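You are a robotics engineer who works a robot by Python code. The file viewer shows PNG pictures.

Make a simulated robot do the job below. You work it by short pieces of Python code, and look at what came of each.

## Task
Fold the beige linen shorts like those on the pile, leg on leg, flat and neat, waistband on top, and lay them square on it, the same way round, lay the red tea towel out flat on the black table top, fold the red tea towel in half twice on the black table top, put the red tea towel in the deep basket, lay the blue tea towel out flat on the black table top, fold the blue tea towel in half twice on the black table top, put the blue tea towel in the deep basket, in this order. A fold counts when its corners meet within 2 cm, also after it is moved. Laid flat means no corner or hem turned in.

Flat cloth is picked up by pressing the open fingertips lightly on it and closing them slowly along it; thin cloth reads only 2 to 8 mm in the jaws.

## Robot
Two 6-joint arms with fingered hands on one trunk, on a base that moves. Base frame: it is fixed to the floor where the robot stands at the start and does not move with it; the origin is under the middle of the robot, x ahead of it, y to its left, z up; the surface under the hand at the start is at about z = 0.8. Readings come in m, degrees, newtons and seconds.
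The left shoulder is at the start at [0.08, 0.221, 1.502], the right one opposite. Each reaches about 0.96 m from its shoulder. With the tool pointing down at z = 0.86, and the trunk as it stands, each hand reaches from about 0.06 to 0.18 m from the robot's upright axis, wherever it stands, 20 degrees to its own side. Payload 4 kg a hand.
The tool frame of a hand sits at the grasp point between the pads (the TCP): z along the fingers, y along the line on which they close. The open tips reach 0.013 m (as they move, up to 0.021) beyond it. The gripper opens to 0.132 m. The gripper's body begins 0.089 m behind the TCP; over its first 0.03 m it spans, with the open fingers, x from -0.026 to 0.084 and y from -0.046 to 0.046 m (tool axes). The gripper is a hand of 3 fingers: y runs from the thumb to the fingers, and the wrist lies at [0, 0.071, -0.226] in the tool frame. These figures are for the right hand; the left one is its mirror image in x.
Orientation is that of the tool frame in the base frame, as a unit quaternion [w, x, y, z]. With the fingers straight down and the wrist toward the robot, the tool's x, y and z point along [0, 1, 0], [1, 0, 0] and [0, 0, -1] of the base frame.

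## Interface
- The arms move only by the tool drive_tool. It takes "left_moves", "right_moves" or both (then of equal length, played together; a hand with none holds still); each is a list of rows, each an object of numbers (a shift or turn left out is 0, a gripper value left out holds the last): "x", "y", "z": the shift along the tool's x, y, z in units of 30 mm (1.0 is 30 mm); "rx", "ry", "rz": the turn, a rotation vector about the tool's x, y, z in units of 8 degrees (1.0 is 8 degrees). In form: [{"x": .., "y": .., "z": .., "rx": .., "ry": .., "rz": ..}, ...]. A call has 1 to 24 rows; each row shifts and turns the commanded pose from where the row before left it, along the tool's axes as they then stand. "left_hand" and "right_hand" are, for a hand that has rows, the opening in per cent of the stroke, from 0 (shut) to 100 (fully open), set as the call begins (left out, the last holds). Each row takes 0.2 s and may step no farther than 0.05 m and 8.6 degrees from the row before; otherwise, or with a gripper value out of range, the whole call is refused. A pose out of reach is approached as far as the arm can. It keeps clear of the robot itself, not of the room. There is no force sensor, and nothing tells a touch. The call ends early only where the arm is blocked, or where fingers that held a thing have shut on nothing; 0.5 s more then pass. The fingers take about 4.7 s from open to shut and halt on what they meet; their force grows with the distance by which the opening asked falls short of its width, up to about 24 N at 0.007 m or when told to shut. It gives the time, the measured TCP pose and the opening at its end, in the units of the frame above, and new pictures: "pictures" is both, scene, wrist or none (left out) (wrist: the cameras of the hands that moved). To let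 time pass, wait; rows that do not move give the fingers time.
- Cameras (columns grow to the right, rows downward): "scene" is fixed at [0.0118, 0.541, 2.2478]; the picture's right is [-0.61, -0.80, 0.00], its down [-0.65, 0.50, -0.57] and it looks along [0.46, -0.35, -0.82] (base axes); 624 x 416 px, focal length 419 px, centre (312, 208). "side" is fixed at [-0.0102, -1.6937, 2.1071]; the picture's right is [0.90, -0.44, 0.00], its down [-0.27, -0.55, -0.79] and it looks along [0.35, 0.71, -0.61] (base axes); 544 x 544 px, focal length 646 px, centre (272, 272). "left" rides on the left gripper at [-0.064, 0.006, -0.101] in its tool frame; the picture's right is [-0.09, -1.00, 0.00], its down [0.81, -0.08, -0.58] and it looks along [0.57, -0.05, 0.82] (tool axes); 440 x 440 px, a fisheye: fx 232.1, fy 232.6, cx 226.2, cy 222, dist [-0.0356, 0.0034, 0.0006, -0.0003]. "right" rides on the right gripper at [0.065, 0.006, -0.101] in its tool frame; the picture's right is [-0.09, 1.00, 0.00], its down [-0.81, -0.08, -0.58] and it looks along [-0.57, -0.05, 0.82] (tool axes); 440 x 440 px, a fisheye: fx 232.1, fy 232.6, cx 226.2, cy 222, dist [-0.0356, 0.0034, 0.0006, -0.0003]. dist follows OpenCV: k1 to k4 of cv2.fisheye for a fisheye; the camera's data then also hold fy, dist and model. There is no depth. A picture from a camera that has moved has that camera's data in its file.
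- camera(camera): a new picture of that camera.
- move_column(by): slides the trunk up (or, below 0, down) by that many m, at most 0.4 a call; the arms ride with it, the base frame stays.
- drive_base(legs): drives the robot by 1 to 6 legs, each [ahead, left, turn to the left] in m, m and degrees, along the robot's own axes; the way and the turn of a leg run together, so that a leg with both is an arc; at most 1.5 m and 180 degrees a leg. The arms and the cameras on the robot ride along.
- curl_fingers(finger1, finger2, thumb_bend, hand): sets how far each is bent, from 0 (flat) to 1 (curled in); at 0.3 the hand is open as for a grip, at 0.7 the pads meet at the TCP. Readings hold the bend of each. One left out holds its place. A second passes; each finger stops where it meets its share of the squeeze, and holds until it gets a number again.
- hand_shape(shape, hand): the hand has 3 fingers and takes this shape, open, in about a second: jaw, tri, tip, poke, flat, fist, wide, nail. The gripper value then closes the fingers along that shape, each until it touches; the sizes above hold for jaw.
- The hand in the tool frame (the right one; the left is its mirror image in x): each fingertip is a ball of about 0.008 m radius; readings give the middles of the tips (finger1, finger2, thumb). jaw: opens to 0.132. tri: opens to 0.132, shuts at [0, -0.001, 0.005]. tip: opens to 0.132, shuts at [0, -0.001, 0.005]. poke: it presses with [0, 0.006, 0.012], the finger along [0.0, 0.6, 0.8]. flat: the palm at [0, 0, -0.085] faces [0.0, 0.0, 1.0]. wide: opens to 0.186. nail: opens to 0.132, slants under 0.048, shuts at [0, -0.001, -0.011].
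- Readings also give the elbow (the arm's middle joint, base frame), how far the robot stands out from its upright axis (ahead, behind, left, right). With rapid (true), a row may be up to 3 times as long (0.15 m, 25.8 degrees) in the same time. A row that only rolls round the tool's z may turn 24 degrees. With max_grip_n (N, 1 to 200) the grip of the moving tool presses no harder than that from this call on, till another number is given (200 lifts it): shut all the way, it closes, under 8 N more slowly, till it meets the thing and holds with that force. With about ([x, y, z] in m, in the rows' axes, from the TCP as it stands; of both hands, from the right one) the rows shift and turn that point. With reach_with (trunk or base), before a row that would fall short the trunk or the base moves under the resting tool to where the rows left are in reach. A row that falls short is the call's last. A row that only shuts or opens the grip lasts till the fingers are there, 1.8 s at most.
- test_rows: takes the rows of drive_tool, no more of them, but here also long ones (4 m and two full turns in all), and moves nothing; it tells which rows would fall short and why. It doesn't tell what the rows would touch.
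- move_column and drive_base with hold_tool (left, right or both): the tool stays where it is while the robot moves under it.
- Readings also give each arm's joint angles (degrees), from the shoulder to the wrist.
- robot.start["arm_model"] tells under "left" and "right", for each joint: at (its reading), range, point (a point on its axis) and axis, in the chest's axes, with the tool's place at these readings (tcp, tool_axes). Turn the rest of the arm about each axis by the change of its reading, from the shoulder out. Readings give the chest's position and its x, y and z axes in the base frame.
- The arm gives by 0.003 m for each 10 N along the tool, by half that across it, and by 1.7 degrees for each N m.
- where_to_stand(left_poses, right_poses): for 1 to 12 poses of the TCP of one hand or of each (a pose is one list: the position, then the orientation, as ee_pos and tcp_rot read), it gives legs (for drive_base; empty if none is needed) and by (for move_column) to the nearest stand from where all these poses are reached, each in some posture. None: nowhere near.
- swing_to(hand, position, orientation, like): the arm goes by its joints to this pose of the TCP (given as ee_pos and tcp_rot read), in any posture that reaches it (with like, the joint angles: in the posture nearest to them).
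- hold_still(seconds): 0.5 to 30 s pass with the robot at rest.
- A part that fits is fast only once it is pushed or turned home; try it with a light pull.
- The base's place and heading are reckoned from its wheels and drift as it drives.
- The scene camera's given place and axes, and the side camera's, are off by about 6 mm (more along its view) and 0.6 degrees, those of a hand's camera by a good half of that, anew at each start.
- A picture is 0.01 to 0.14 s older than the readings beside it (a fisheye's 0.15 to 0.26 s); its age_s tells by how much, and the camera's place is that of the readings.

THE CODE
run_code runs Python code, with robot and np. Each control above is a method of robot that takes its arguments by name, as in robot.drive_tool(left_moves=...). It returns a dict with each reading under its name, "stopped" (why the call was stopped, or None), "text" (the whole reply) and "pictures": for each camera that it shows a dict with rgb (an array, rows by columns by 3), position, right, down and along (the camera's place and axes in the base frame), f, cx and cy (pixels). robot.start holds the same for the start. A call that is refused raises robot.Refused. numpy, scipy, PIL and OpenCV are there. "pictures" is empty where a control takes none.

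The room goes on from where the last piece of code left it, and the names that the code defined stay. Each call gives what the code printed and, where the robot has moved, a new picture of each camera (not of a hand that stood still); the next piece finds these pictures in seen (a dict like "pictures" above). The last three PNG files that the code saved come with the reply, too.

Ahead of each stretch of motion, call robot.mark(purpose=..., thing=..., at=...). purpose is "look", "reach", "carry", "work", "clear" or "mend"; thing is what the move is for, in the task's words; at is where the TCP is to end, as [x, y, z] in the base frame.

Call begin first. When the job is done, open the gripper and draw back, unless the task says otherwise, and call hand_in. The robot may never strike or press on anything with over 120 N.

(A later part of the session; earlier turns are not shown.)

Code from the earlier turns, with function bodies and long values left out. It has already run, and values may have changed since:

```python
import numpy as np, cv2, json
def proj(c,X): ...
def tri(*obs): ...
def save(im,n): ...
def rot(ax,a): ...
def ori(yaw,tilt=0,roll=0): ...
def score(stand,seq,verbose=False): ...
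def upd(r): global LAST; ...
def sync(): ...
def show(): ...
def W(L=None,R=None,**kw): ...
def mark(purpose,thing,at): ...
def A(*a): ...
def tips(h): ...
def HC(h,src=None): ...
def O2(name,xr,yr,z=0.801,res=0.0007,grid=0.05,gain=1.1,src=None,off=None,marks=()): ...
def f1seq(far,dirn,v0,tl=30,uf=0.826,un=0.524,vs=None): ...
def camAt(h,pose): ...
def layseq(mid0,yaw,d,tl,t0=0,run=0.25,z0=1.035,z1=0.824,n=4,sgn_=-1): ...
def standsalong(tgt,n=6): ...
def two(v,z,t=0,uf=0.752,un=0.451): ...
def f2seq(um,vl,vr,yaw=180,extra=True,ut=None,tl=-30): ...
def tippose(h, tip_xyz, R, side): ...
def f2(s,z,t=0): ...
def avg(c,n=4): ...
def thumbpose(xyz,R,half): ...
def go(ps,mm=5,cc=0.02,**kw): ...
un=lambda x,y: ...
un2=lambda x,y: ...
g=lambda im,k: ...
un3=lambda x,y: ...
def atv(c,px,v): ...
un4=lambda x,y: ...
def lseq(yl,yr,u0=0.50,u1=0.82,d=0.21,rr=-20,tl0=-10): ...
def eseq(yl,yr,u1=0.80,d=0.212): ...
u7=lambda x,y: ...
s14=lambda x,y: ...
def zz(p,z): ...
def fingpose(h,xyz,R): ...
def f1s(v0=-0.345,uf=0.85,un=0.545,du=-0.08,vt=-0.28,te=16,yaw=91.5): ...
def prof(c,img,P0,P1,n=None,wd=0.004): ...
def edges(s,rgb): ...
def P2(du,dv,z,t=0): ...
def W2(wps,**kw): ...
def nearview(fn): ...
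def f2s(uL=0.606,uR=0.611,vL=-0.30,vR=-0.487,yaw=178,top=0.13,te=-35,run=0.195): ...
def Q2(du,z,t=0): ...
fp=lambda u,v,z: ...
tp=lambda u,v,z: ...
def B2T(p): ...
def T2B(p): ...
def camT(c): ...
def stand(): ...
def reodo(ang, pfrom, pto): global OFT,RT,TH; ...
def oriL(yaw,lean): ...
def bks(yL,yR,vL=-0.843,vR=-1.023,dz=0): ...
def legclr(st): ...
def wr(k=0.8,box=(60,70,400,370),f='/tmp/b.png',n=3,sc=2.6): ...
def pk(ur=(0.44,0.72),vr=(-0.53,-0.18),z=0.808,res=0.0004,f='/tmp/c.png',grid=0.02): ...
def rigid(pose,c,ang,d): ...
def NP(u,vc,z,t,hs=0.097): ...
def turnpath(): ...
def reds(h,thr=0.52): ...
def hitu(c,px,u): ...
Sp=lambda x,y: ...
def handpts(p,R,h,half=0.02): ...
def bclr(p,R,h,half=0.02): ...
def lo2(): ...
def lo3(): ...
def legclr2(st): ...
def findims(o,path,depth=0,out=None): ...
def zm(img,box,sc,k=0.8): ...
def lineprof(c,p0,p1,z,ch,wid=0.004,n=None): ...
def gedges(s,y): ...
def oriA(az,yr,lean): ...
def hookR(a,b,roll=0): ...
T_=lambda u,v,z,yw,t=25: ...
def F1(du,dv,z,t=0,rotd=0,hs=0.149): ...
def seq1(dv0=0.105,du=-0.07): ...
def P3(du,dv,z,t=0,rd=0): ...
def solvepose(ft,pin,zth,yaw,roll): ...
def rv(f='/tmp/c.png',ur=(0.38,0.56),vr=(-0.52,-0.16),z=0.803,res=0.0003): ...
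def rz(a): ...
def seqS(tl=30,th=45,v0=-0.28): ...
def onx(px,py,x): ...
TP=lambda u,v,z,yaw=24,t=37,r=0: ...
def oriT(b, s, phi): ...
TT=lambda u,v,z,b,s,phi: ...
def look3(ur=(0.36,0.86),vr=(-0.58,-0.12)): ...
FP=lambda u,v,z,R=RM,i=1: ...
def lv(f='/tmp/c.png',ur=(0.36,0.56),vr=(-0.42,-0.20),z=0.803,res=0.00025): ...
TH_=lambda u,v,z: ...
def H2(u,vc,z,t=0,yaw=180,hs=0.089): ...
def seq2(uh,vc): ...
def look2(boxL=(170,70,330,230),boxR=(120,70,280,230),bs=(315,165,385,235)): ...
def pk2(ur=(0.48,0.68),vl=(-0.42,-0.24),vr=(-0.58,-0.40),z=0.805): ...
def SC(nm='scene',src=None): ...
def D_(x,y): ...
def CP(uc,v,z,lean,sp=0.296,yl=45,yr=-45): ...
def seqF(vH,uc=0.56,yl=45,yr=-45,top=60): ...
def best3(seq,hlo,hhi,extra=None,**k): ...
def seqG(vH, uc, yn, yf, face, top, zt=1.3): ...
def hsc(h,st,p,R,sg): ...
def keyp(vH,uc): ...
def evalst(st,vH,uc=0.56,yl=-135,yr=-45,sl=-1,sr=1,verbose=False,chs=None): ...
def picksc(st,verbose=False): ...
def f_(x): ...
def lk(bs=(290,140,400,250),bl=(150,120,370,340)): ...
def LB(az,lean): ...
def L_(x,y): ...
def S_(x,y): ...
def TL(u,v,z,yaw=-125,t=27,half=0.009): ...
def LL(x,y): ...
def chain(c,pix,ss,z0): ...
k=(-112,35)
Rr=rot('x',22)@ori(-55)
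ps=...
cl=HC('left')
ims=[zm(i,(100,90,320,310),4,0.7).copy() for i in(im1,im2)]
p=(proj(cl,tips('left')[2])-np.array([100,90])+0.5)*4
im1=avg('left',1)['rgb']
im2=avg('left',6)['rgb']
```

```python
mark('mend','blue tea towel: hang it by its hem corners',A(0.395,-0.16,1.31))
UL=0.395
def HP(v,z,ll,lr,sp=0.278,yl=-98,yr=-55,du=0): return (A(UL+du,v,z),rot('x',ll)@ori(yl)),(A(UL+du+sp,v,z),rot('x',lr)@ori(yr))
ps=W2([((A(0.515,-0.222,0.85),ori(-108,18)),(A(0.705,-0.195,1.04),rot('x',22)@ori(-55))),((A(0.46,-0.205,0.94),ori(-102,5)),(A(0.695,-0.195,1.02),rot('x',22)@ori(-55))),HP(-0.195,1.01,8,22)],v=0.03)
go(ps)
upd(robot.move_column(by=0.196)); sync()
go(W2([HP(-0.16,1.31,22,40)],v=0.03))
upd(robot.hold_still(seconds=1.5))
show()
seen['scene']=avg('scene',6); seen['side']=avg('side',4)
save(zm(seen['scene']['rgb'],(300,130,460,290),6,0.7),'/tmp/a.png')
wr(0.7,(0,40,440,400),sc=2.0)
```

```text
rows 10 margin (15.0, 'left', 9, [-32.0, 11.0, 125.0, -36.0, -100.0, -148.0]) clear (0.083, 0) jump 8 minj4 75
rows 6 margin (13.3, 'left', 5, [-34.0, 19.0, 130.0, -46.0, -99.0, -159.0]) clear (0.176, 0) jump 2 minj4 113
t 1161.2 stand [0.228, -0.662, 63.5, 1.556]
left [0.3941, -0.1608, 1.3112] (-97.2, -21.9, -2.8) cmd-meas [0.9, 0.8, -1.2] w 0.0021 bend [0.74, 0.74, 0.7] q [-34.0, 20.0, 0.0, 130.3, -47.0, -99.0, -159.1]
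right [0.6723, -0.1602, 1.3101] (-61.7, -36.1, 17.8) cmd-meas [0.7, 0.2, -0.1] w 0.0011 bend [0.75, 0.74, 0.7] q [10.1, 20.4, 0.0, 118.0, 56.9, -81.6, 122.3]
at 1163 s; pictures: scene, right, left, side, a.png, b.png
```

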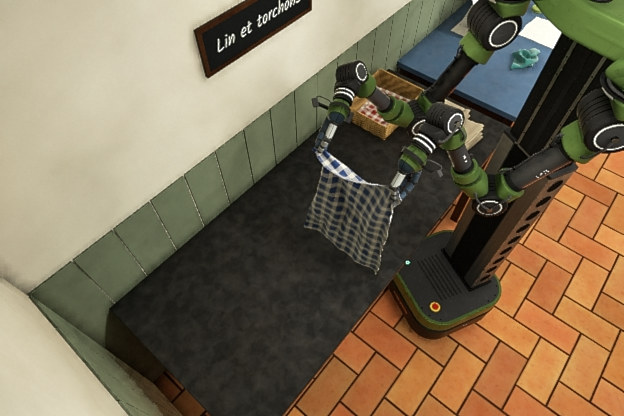

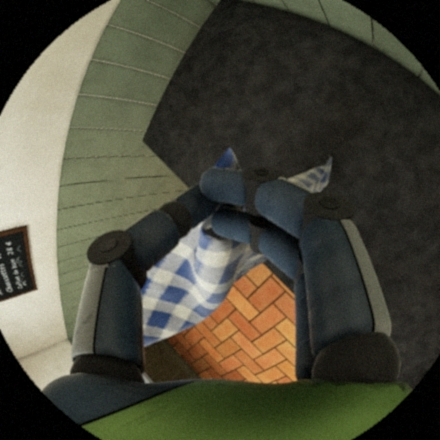

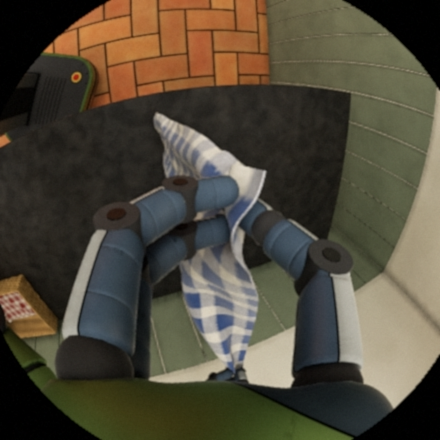

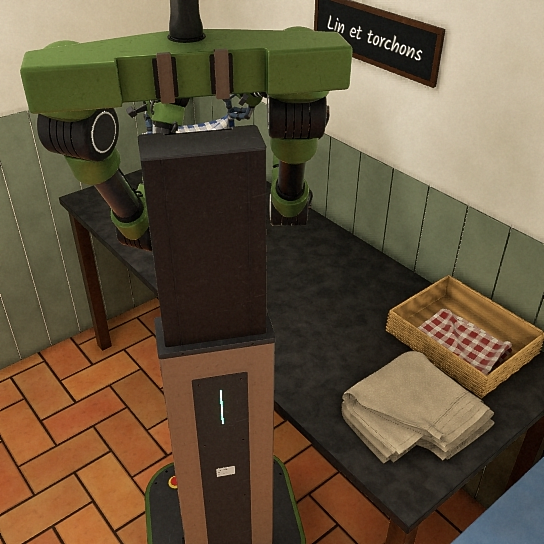

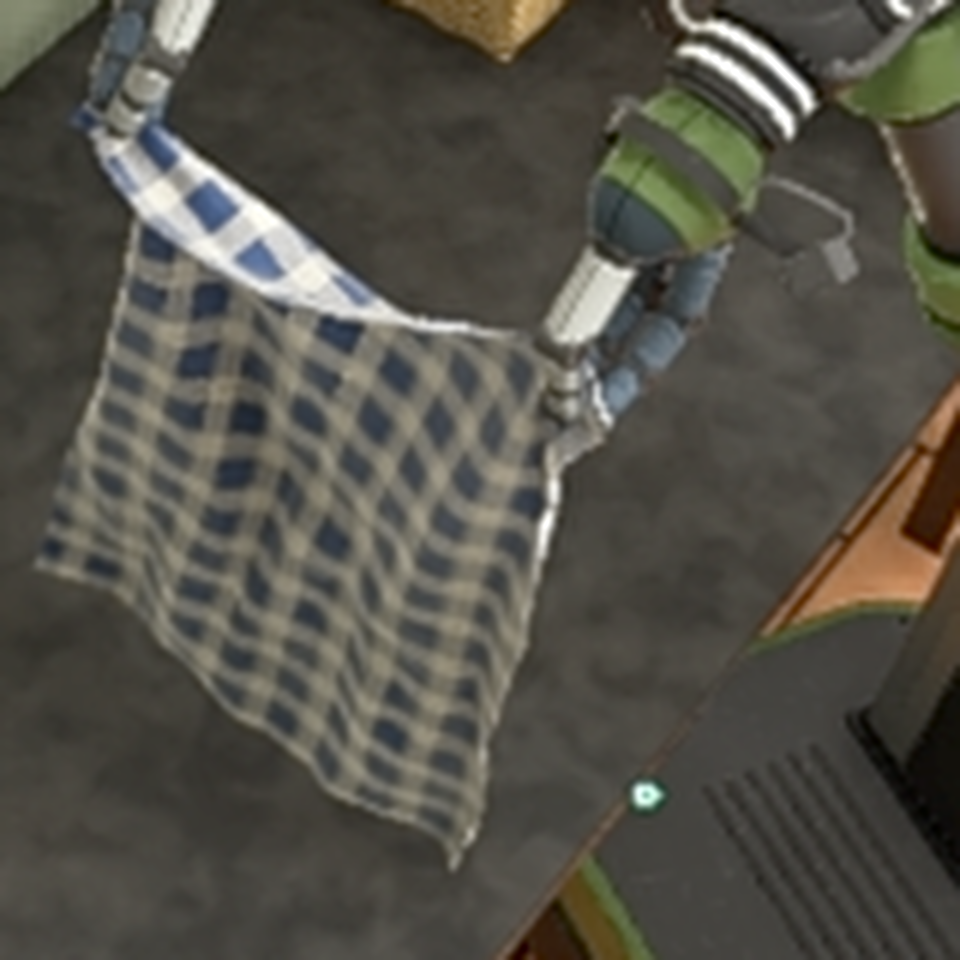

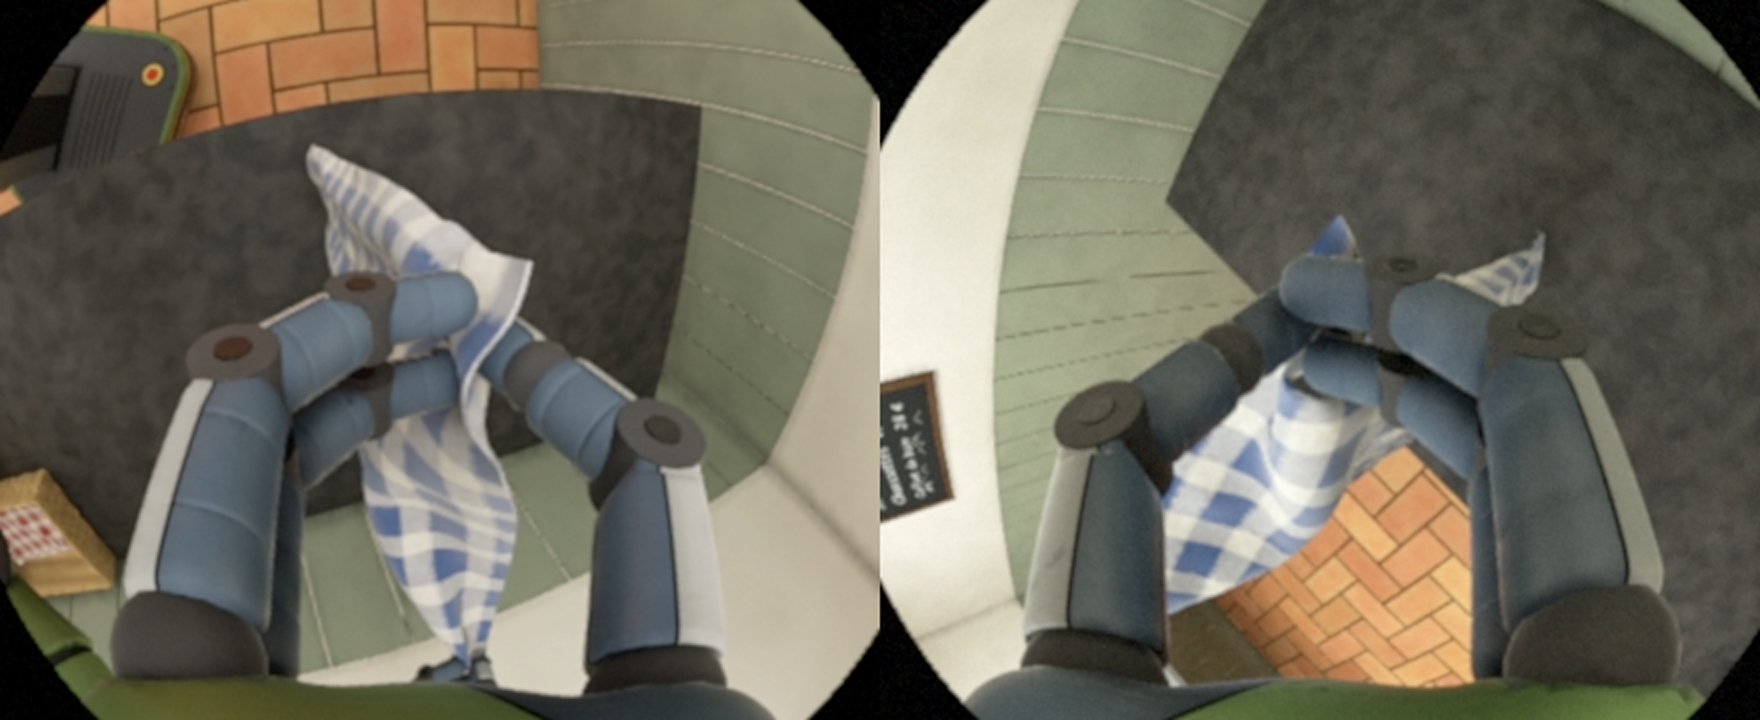

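```python
seen['scene']=avg('scene',10); seen['left']=avg('left',6); seen['right']=avg('right',6)
cs=SC(); cl=HC('left'); cr=HC('right')
print('near low',tri((cs,300+455/6-.5,130+868/6-.5),(cl,312/2-.5,40+146/2-.5)))
print('far low',tri((cs,300+38/6-.5,130+566/6-.5),(cr,(1543-880)/2-.5,40+235/2-.5)))
print('far tip',tri((cs,300+75/6-.5,130+118/6-.5),(cr,(1340-880)/2-.5,40+215/2-.5)))
save(np.hstack([zm(seen['scene']['rgb'],(300,200,345,245),19,0.5),zm(seen['scene']['rgb'],(345,235,390,280),19,0.5)]),'/tmp/a.png')
save(np.hstack([zm(seen['left']['rgb'],(140,100,240,200),8,0.6),zm(seen['right']['rgb'],(260,130,360,230),8,0.6)]),'/tmp/b.png')
```

```text
near low (array([ 0.39159467, -0.14948892,  0.83824927]), [0.0004, 0.0004])
far low (array([ 0.71119352, -0.12600362,  0.89029155]), [0.0015, 0.0015])
far tip (array([ 0.69495657, -0.14382034,  1.30515294]), [0.0013, 0.0013])
at 1163 s; pictures: a.png, b.png
```

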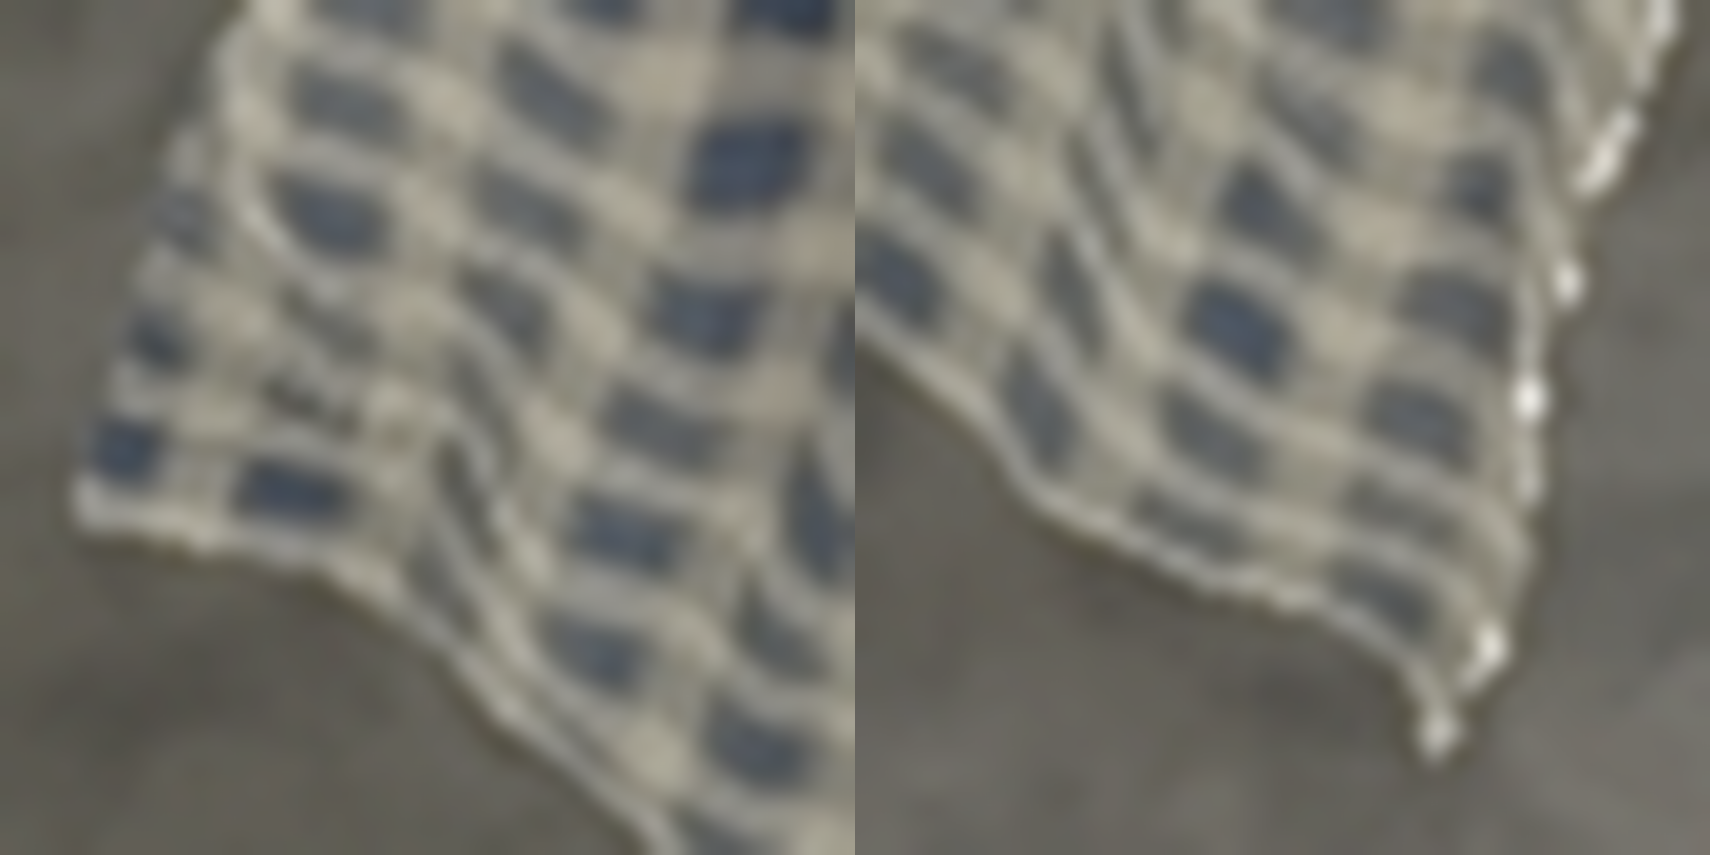

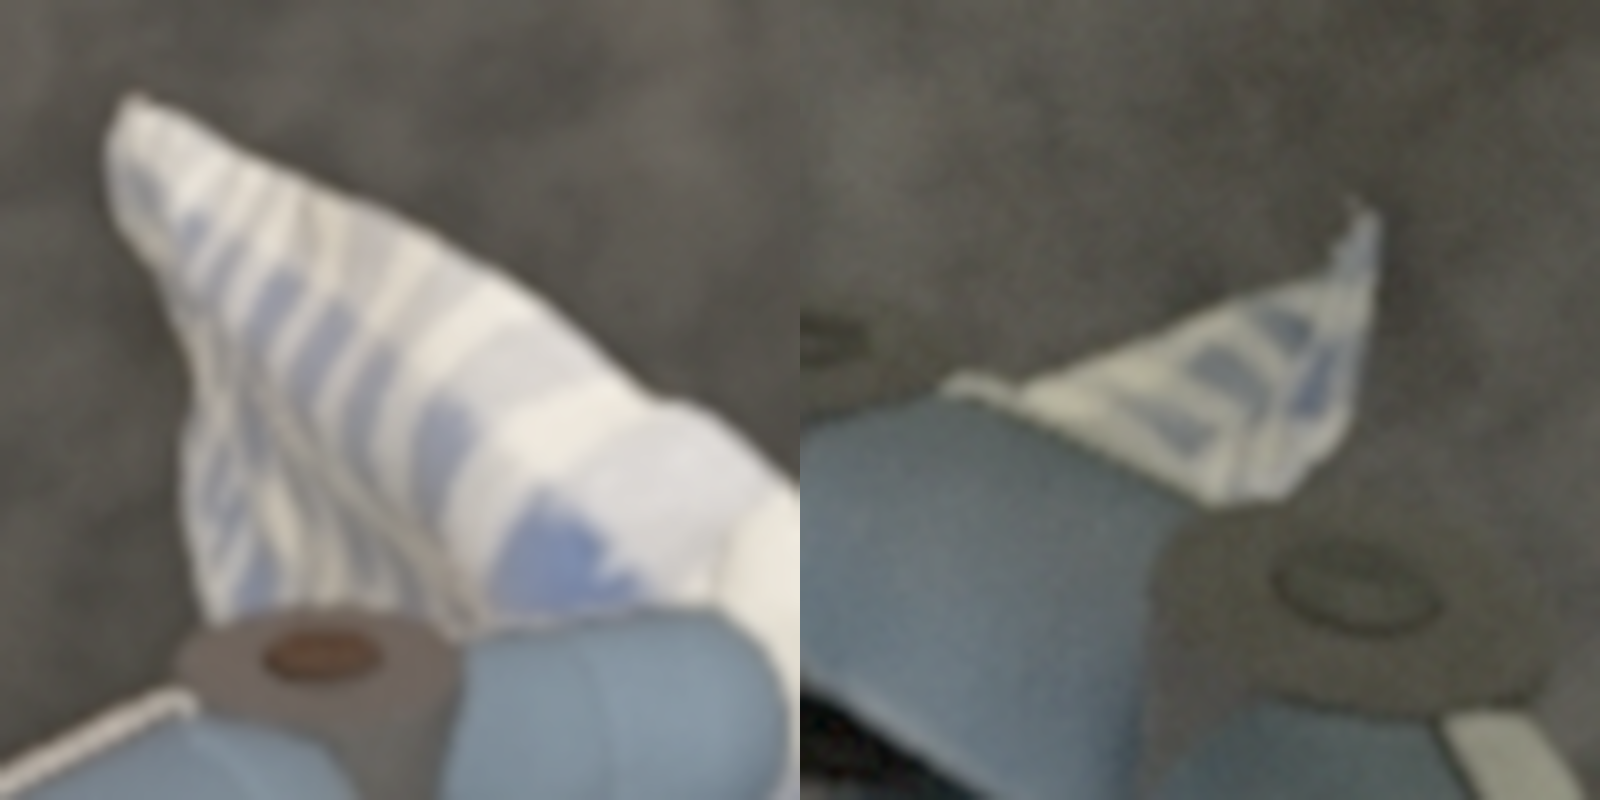

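```python
UL=0.392; SP=0.296
def HQ(v,z,ll,lr,yl=-98,yr=-55,dz=-0.027,dv=0.0,sp=None): return (A(UL,v,z),rot('x',ll)@ori(yl)),(A(UL+(sp or SP),v+dv,z+dz),rot('x',lr)@ori(yr))
lay=[HQ(-0.165,1.30,22,40),HQ(-0.20,1.272,25,40),HQ(-0.26,1.235,28,40,yr=-58),HQ(-0.34,1.175,30,40,yr=-62),HQ(-0.43,1.10,30,38,yr=-68,dz=-0.026,dv=0.006),HQ(-0.51,1.04,25,32,yl=-102,yr=-75,dz=-0.024,dv=0.011),HQ(-0.555,1.005,20,25,yl=-105,yr=-80,dz=-0.022,dv=0.014)]
back=[HQ(-0.47,1.025,5,18,yr=-70),HQ(-0.39,1.01,-10,10,yr=-60,dz=-0.025,dv=-0.009),HQ(-0.31,0.96,-20,5,yr=-52,dz=-0.019,dv=-0.019),HQ(-0.26,0.88,-28,0,yr=-48,dz=-0.01,dv=-0.025),HQ(-0.245,0.83,-30,0,yr=-45,dz=-0.004,dv=-0.027)]
print(score(stand(),lay+back,True))
```

```text
{'left': [-34.0, 17.0, 131.0, -47.0, -98.0, -158.0], 'right': [12.0, 17.0, 115.0, 59.0, -79.0, 116.0]} clr 0.198
{'left': [-41.0, 10.0, 133.0, -53.0, -95.0, -152.0], 'right': [15.0, 11.0, 118.0, 62.0, -80.0, 112.0]} clr 0.184
{'left': [-52.0, 2.0, 133.0, -63.0, -95.0, -142.0], 'right': [22.0, 1.0, 122.0, 66.0, -81.0, 108.0]} clr 0.133
{'left': [-68.0, -5.0, 128.0, -72.0, -100.0, -126.0], 'right': [33.0, -10.0, 123.0, 73.0, -84.0, 97.0]} clr 0.064
{'left': [-83.0, -6.0, 116.0, -74.0, -110.0, -109.0], 'right': [47.0, -19.0, 118.0, 76.0, -91.0, 86.0]} clr -0.027
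{'left': [-93.0, -4.0, 106.0, -67.0, -114.0, -98.0], 'right': [61.0, -21.0, 114.0, 71.0, -98.0, 82.0]} clr -0.105
{'left': [-97.0, -2.0, 101.0, -60.0, -114.0, -91.0], 'right': [66.0, -22.0, 112.0, 64.0, -99.0, 81.0]} clr -0.127
{'left': [-76.0, -8.0, 115.0, -46.0, -105.0, -99.0], 'right': [45.0, -18.0, 115.0, 57.0, -91.0, 90.0]} clr 0.021
{'left': [-51.0, -8.0, 115.0, -27.0, -94.0, -115.0], 'right': [28.0, -9.0, 108.0, 47.0, -88.0, 97.0]} clr 0.150
{'left': [-32.0, -2.0, 101.0, -14.0, -84.0, -129.0], 'right': [17.0, 1.0, 91.0, 43.0, -84.0, 96.0]} clr 0.202
{'left': [-22.0, 6.0, 77.0, -5.0, -72.0, -137.0], 'right': [11.0, 12.0, 67.0, 41.0, -75.0, 90.0]} clr 0.204
{'left': [-20.0, 12.0, 60.0, -4.0, -62.0, -138.0], 'right': [11.0, 18.0, 51.0, 43.0, -68.0, 82.0]} clr 0.206
-50.74959247607694
at 1163 s; pictures: none, as the robot has not moved
```

```python
for s in(0.03,0.06):
    lay=[HQ(-0.155+s,1.30,22,40),HQ(-0.20+s,1.272,22,38),HQ(-0.26+s,1.235,20,33,yr=-60),HQ(-0.34+s,1.175,15,26,yl=-102,yr=-66),HQ(-0.43+s,1.10,10,18,yl=-108,yr=-72,dz=-0.026,dv=0.006),HQ(-0.51+s,1.04,3,10,yl=-112,yr=-78,dz=-0.024,dv=0.011),HQ(-0.555+s,1.005,0,6,yl=-115,yr=-80,dz=-0.022,dv=0.014)]
    back=[HQ(-0.47+s,1.025,-3,8,yl=-105,yr=-70),HQ(-0.39+s,1.01,-10,8,yr=-60,dz=-0.025,dv=-0.009),HQ(-0.31+s,0.96,-20,5,yr=-52,dz=-0.019,dv=-0.019),HQ(-0.26+s,0.88,-28,3,yr=-48,dz=-0.01,dv=-0.025),HQ(-0.245+s,0.83,-30,3,yr=-45,dz=-0.004,dv=-0.027)]
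    print(s,score(stand(),lay+back,True))
```

```text
{'left': [-29.0, 20.0, 127.0, -42.0, -95.0, -158.0], 'right': [9.0, 21.0, 109.0, 57.0, -76.0, 115.0]} clr 0.198
{'left': [-35.0, 13.0, 130.0, -47.0, -95.0, -154.0], 'right': [12.0, 15.0, 113.0, 59.0, -79.0, 114.0]} clr 0.197
{'left': [-43.0, 7.0, 132.0, -51.0, -98.0, -147.0], 'right': [16.0, 7.0, 119.0, 57.0, -82.0, 117.0]} clr 0.175
{'left': [-53.0, -1.0, 132.0, -51.0, -100.0, -137.0], 'right': [23.0, -3.0, 123.0, 56.0, -85.0, 116.0]} clr 0.132
{'left': [-66.0, -8.0, 127.0, -49.0, -100.0, -123.0], 'right': [31.0, -12.0, 123.0, 53.0, -86.0, 111.0]} clr 0.078
{'left': [-76.0, -10.0, 120.0, -43.0, -99.0, -111.0], 'right': [39.0, -18.0, 120.0, 47.0, -87.0, 106.0]} clr 0.031
{'left': [-82.0, -11.0, 115.0, -40.0, -97.0, -104.0], 'right': [44.0, -20.0, 118.0, 45.0, -88.0, 101.0]} clr -0.002
{'left': [-65.0, -11.0, 119.0, -36.0, -96.0, -111.0], 'right': [32.0, -14.0, 115.0, 46.0, -88.0, 104.0]} clr 0.089
{'left': [-46.0, -7.0, 114.0, -26.0, -92.0, -120.0], 'right': [23.0, -6.0, 105.0, 45.0, -86.0, 102.0]} clr 0.163
{'left': [-28.0, 0.0, 98.0, -13.0, -83.0, -132.0], 'right': [14.0, 4.0, 87.0, 43.0, -81.0, 98.0]} clr 0.202
{'left': [-20.0, 10.0, 72.0, -5.0, -71.0, -140.0], 'right': [10.0, 14.0, 63.0, 43.0, -71.0, 88.0]} clr 0.207
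{'left': [-17.0, 16.0, 54.0, -3.0, -60.0, -141.0], 'right': [9.0, 22.0, 44.0, 46.0, -65.0, 78.0]} clr 0.209
0.03 -0.9596547041962444
{'left': [-26.0, 22.0, 124.0, -39.0, -93.0, -159.0], 'right': [7.0, 24.0, 103.0, 56.0, -74.0, 114.0]} clr 0.198
{'left': [-31.0, 15.0, 127.0, -44.0, -93.0, -155.0], 'right': [10.0, 18.0, 109.0, 57.0, -77.0, 114.0]} clr 0.197
{'left': [-38.0, 8.0, 130.0, -48.0, -95.0, -148.0], 'right': [13.0, 10.0, 115.0, 56.0, -79.0, 117.0]} clr 0.193
{'left': [-48.0, -0.0, 131.0, -48.0, -97.0, -140.0], 'right': [19.0, 0.0, 120.0, 54.0, -82.0, 118.0]} clr 0.155
{'left': [-61.0, -8.0, 127.0, -46.0, -96.0, -127.0], 'right': [26.0, -9.0, 120.0, 51.0, -83.0, 114.0]} clr 0.105
{'left': [-71.0, -11.0, 121.0, -41.0, -96.0, -115.0], 'right': [33.0, -16.0, 119.0, 46.0, -84.0, 110.0]} clr 0.063
{'left': [-77.0, -12.0, 116.0, -39.0, -94.0, -108.0], 'right': [38.0, -18.0, 117.0, 43.0, -84.0, 106.0]} clr 0.033
{'left': [-59.0, -10.0, 119.0, -34.0, -93.0, -116.0], 'right': [28.0, -11.0, 113.0, 44.0, -84.0, 107.0]} clr 0.116
{'left': [-41.0, -6.0, 113.0, -25.0, -90.0, -124.0], 'right': [19.0, -3.0, 102.0, 44.0, -83.0, 104.0]} clr 0.175
{'left': [-25.0, 3.0, 95.0, -12.0, -82.0, -136.0], 'right': [12.0, 8.0, 83.0, 42.0, -79.0, 99.0]} clr 0.202
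{'left': [-17.0, 14.0, 67.0, -4.0, -69.0, -142.0], 'right': [8.0, 19.0, 56.0, 44.0, -68.0, 88.0]} clr 0.207
{'left': [-15.0, 21.0, 47.0, -3.0, -58.0, -144.0], 'right': [7.0, 29.0, 32.0, 48.0, -60.0, 75.0]} clr 0.209
0.06 0.02596523798617767
at 1163 s; pictures: none, as the robot has not moved
```

```python
s=0.06
mark('work','blue tea towel: first fold, lay the lower half',A(UL,-0.48,1.01))
lay=[HQ(-0.10,1.305,22,40),HQ(-0.135,1.275,22,38),HQ(-0.20,1.24,20,33,yr=-60),HQ(-0.28,1.18,15,26,yl=-102,yr=-66),HQ(-0.37,1.105,10,18,yl=-108,yr=-72,dz=-0.026,dv=0.006),HQ(-0.44,1.05,3,10,yl=-112,yr=-78,dz=-0.024,dv=0.011),HQ(-0.48,1.015,0,6,yl=-114,yr=-80,dz=-0.022,dv=0.014)]
go(W2(lay,v=0.03))
show()
seen['scene']=avg('scene',8)
save(zm(seen['scene']['rgb'],(290,150,450,310),6,0.7),'/tmp/a.png')
save(O2('scene',(0.30,0.80),(-0.55,-0.05),z=0.803,res=0.0006),'/tmp/c.png')
wr(0.7,(0,40,440,400),sc=2.0)
```

```text
rows 20 margin (12.6, 'left', 1, [-29.0, 21.0, 126.0, -42.0, -96.0, -159.0]) clear (0.048, 19) jump 6 minj4 104
t 1167.4 stand [0.228, -0.662, 63.5, 1.556]
left [0.3927, -0.4802, 1.0149] (-113.9, -0.2, 0.1) cmd-meas [-0.7, 0.2, 0.1] w 0.0021 bend [0.74, 0.74, 0.7] q [-73.5, -11.1, 0.0, 117.4, -38.9, -93.6, -110.9]
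right [0.6872, -0.4665, 0.9938] (-80.1, -6.0, 1.2) cmd-meas [0.8, 0.5, -0.8] w 0.0011 bend [0.75, 0.74, 0.7] q [35.0, -16.5, 0.0, 117.1, 42.9, -83.6, 109.6]
at 1168 s; pictures: scene, right, left, side, a.png, c.png, b.png
```

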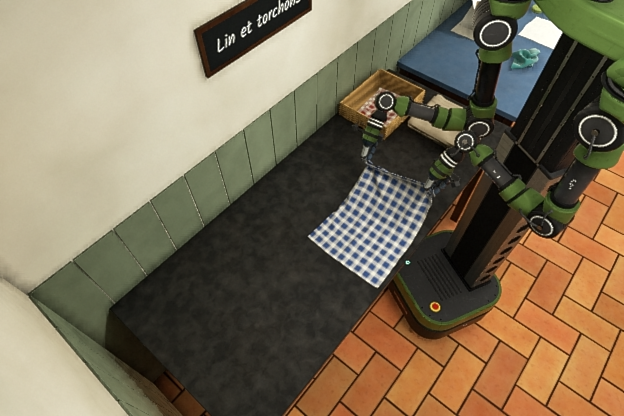

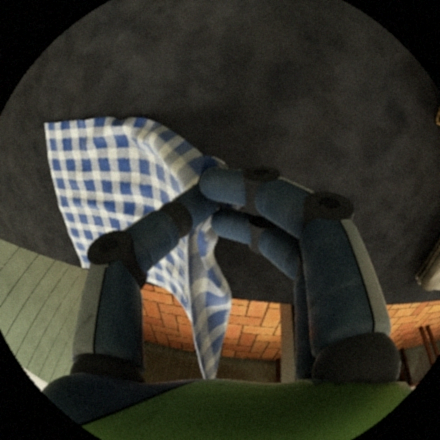

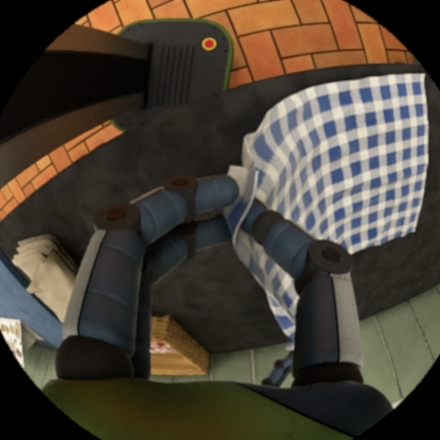

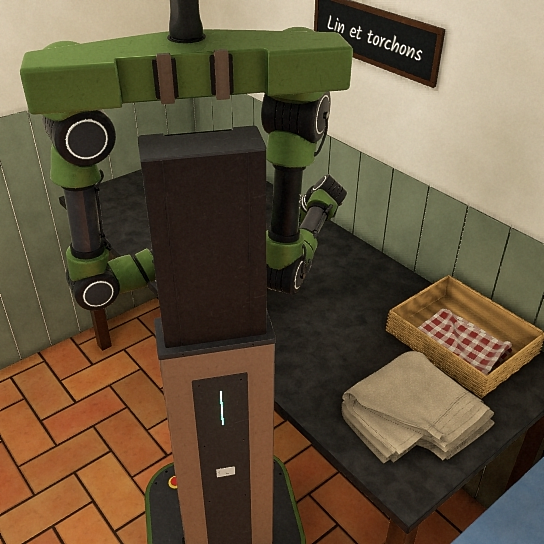

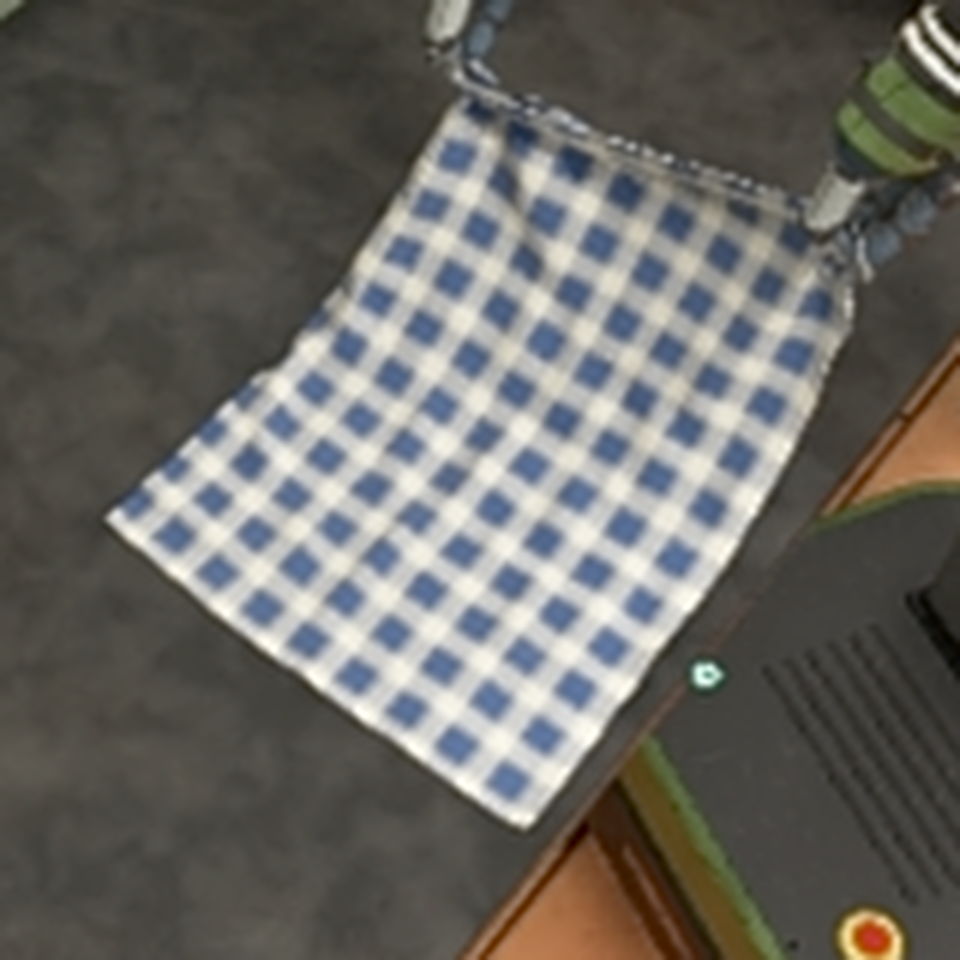

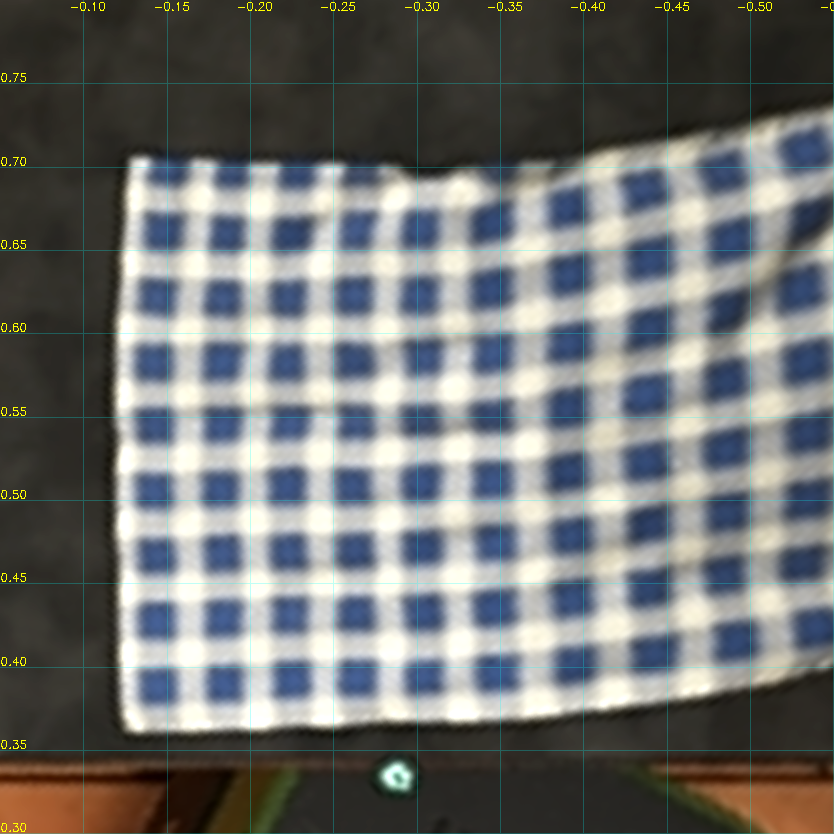

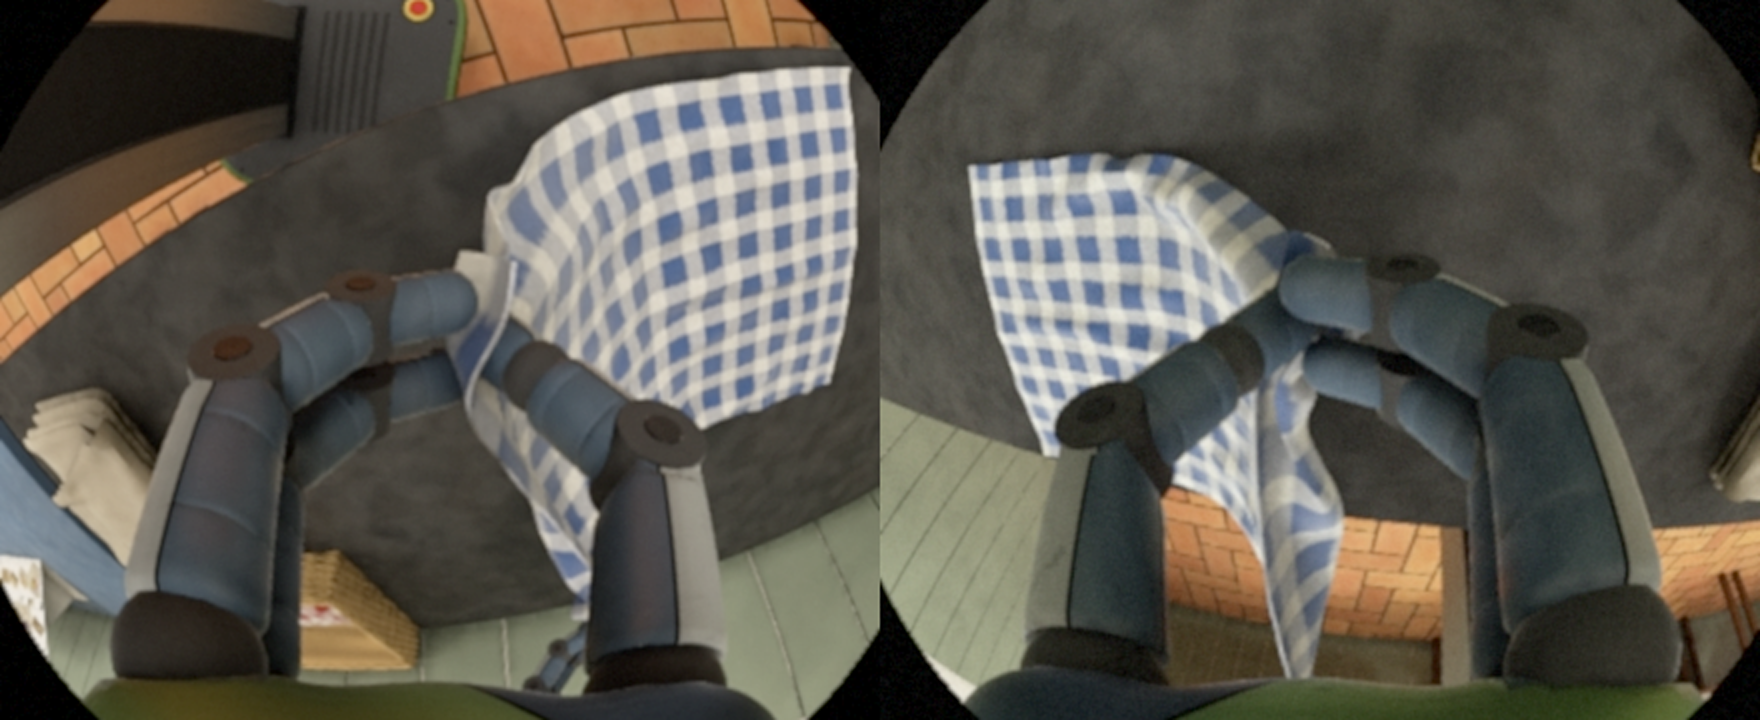

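```python
mark('work','blue tea towel: first fold, corners onto corners',A(0.388,-0.142,0.825))
UL=0.389; SP=0.298
go(W2([HQ(-0.43,1.012,-2,7,yl=-106,yr=-70,dz=-0.027,dv=0.004),HQ(-0.385,1.012,-5,8,yl=-100,yr=-60,dz=-0.028,dv=0.0)],v=0.025))
show()
seen['scene']=avg('scene',8)
save(zm(seen['scene']['rgb'],(290,150,450,310),6,0.7),'/tmp/a.png')
wr(0.7,(0,40,440,400),sc=2.0)
save(np.hstack([O2('left',(0.32,0.56),(-0.45,-0.08),z=0.803,res=0.0005,grid=0.02),O2('right',(0.52,0.76),(-0.45,-0.08),z=0.803,res=0.0005,grid=0.02)]),'/tmp/c.png')
```

```text
rows 6 margin (21.5, 'left', 0, [-72.0, -12.0, 118.0, -38.0, -93.0, -111.0]) clear (0.058, 0) jump 5 minj4 107
t 1169.3 stand [0.228, -0.662, 63.5, 1.556]
left [0.3891, -0.3855, 1.0131] (-100.1, 4.8, 1.1) cmd-meas [-0.1, 0.5, -1.1] w 0.0021 bend [0.74, 0.74, 0.7] q [-53.1, -9.0, 0.0, 116.1, -32.4, -91.9, -115.6]
right [0.6866, -0.3849, 0.9846] (-60.4, -6.9, 4.1) cmd-meas [0.4, -0.1, -0.6] w 0.0011 bend [0.75, 0.74, 0.7] q [24.4, -6.7, 0.0, 106.5, 45.5, -87.1, 100.6]
Traceback (most recent call last):
  File "code560", line 8, in <module>
    save(np.hstack([O2('left',(0.32,0.56),(-0.45,-0.08),z=0.803,res=0.0005,grid=0.02),O2('right',(0.52,0.76),(-0.45,-0.08),z=0.803,res=0.0005,grid=0.02)]),'/tmp/c.png')
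         ~~~~~~~~~^^^^^^^^^^^^^^^^^^^^^^^^^^^^^^^^^^^^^^^^^^^^^^^^^^^^^^^^^^^^^^^^^^^^^^^^^^^^^^^^^^^^^^^^^^^^^^^^^^^^^^^^^^^^^^^^^^^^^^^^^^^^^^^^^^^^^^^^
ValueError: all the input array dimensions except for the concatenation axis must match exactly, but along dimension 0, the array at index 0 has size 481 and the array at index 1 has size 480
at 1170 s; pictures: scene, right, left, side, a.png, b.png
```

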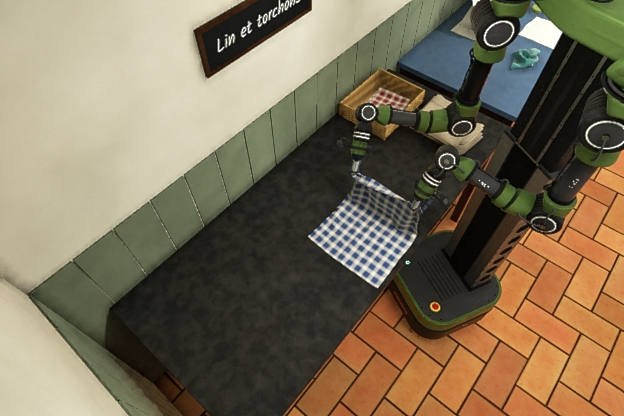

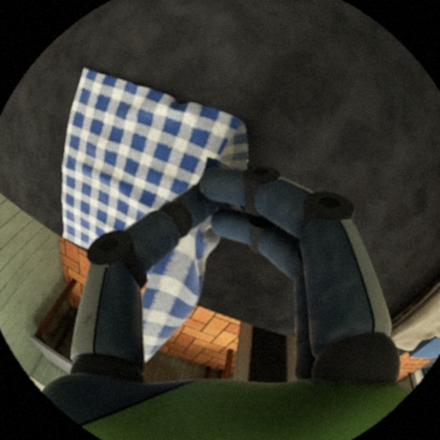

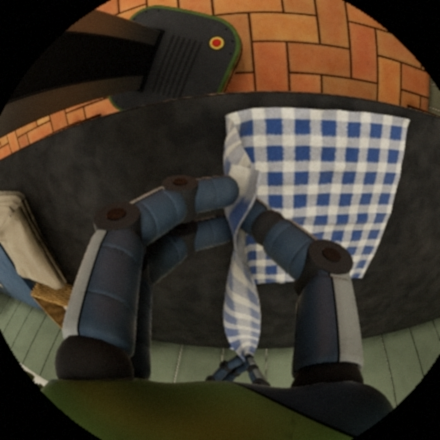

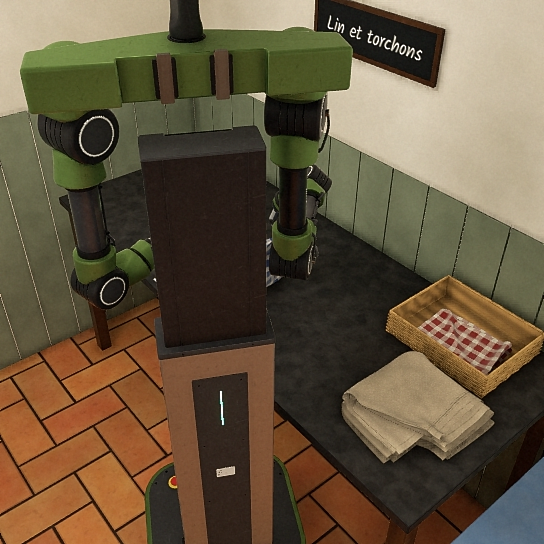

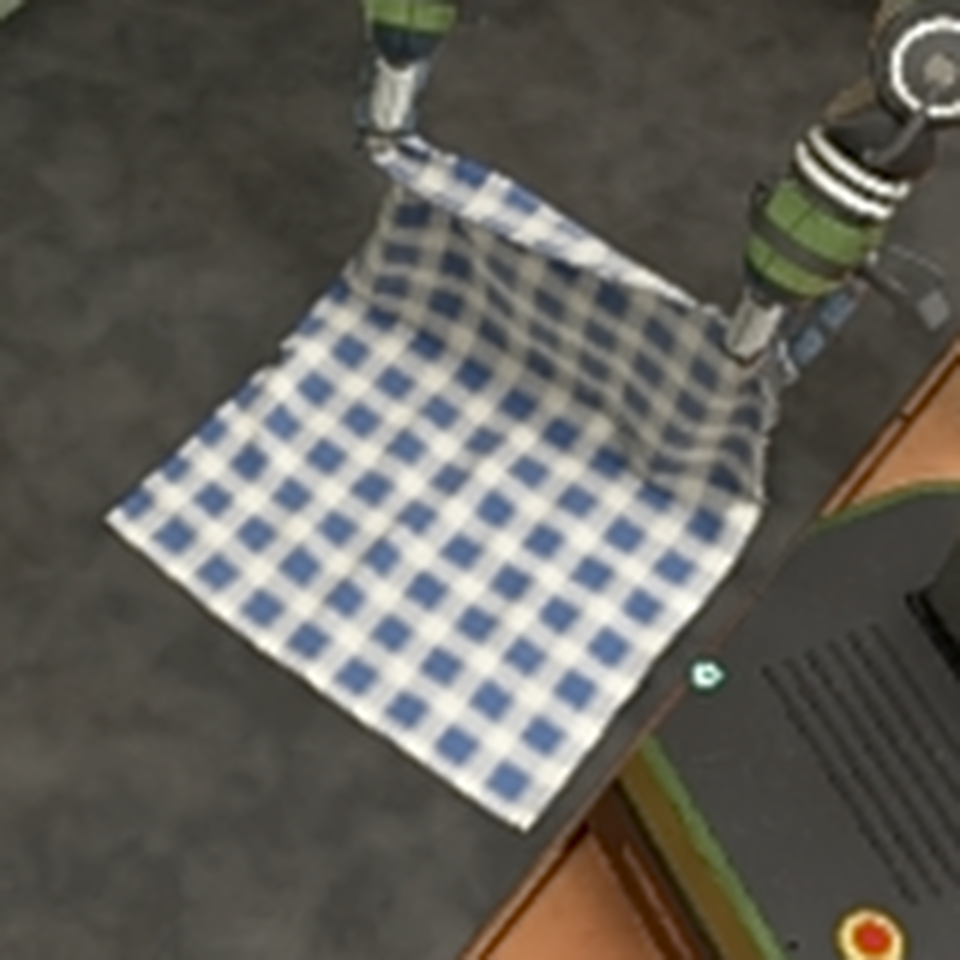

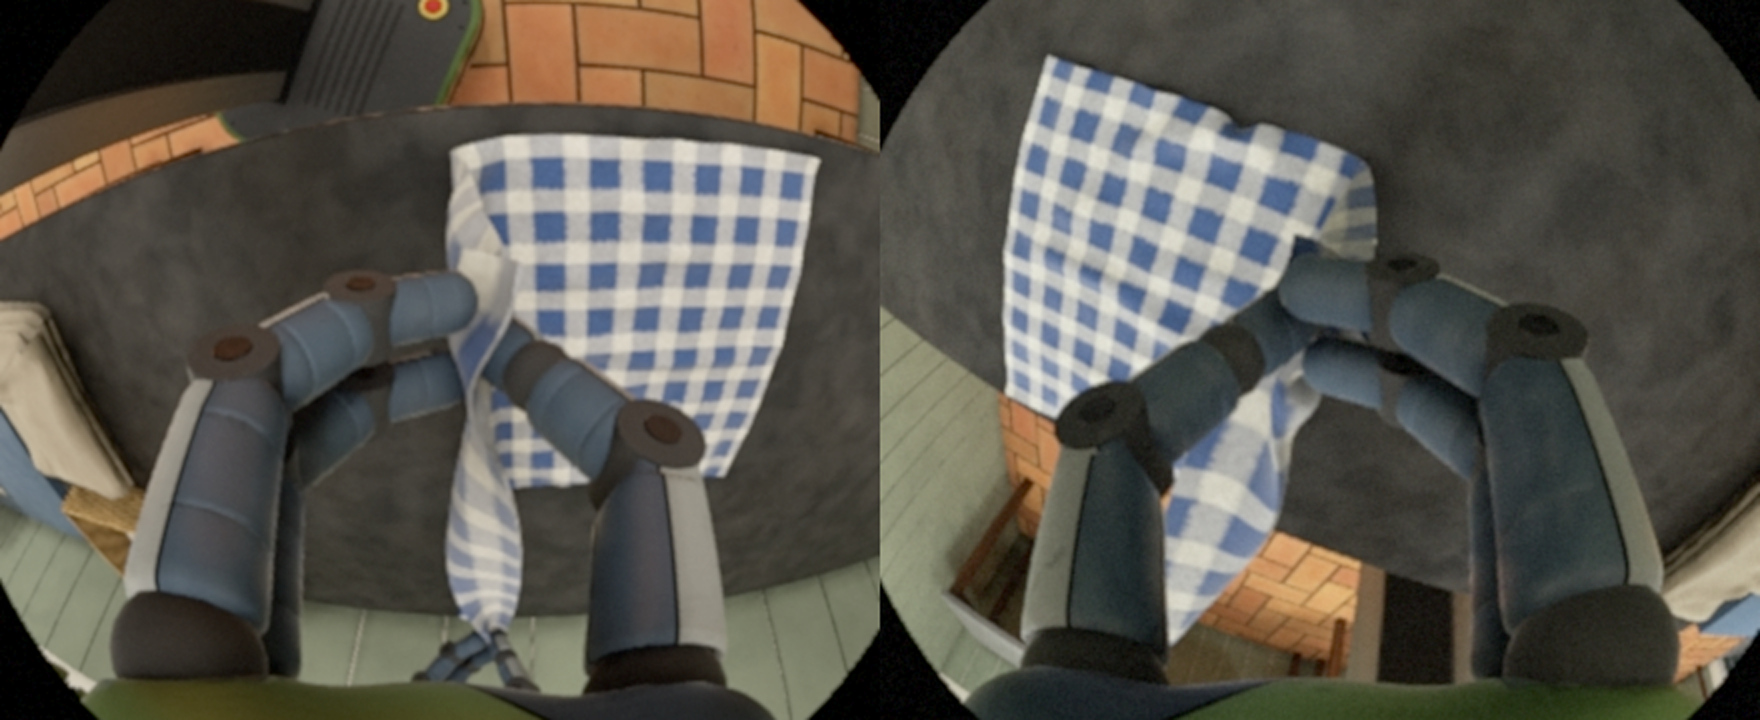

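```python
def hs2(*ims):
    h=min(i.shape[0] for i in ims); return np.hstack([i[:h] for i in ims])
def vs2(*ims):
    w=min(i.shape[1] for i in ims); return np.vstack([i[:,:w] for i in ims])
def top2(vr=(-0.45,-0.08),z=0.803,ul=(0.32,0.48),ur=(0.60,0.76),res=0.00028,f='/tmp/c.png',n=6,ml=(),mr=()):
    seen['left']=avg('left',n); seen['right']=avg('right',n)
    save(vs2(O2('right',ur,vr,z=z,res=res,grid=0.02,gain=1.3,marks=mr),O2('left',ul,vr,z=z,res=res,grid=0.02,gain=1.3,marks=ml)),f)
top2()
```

```text
at 1170 s; pictures: c.png
```

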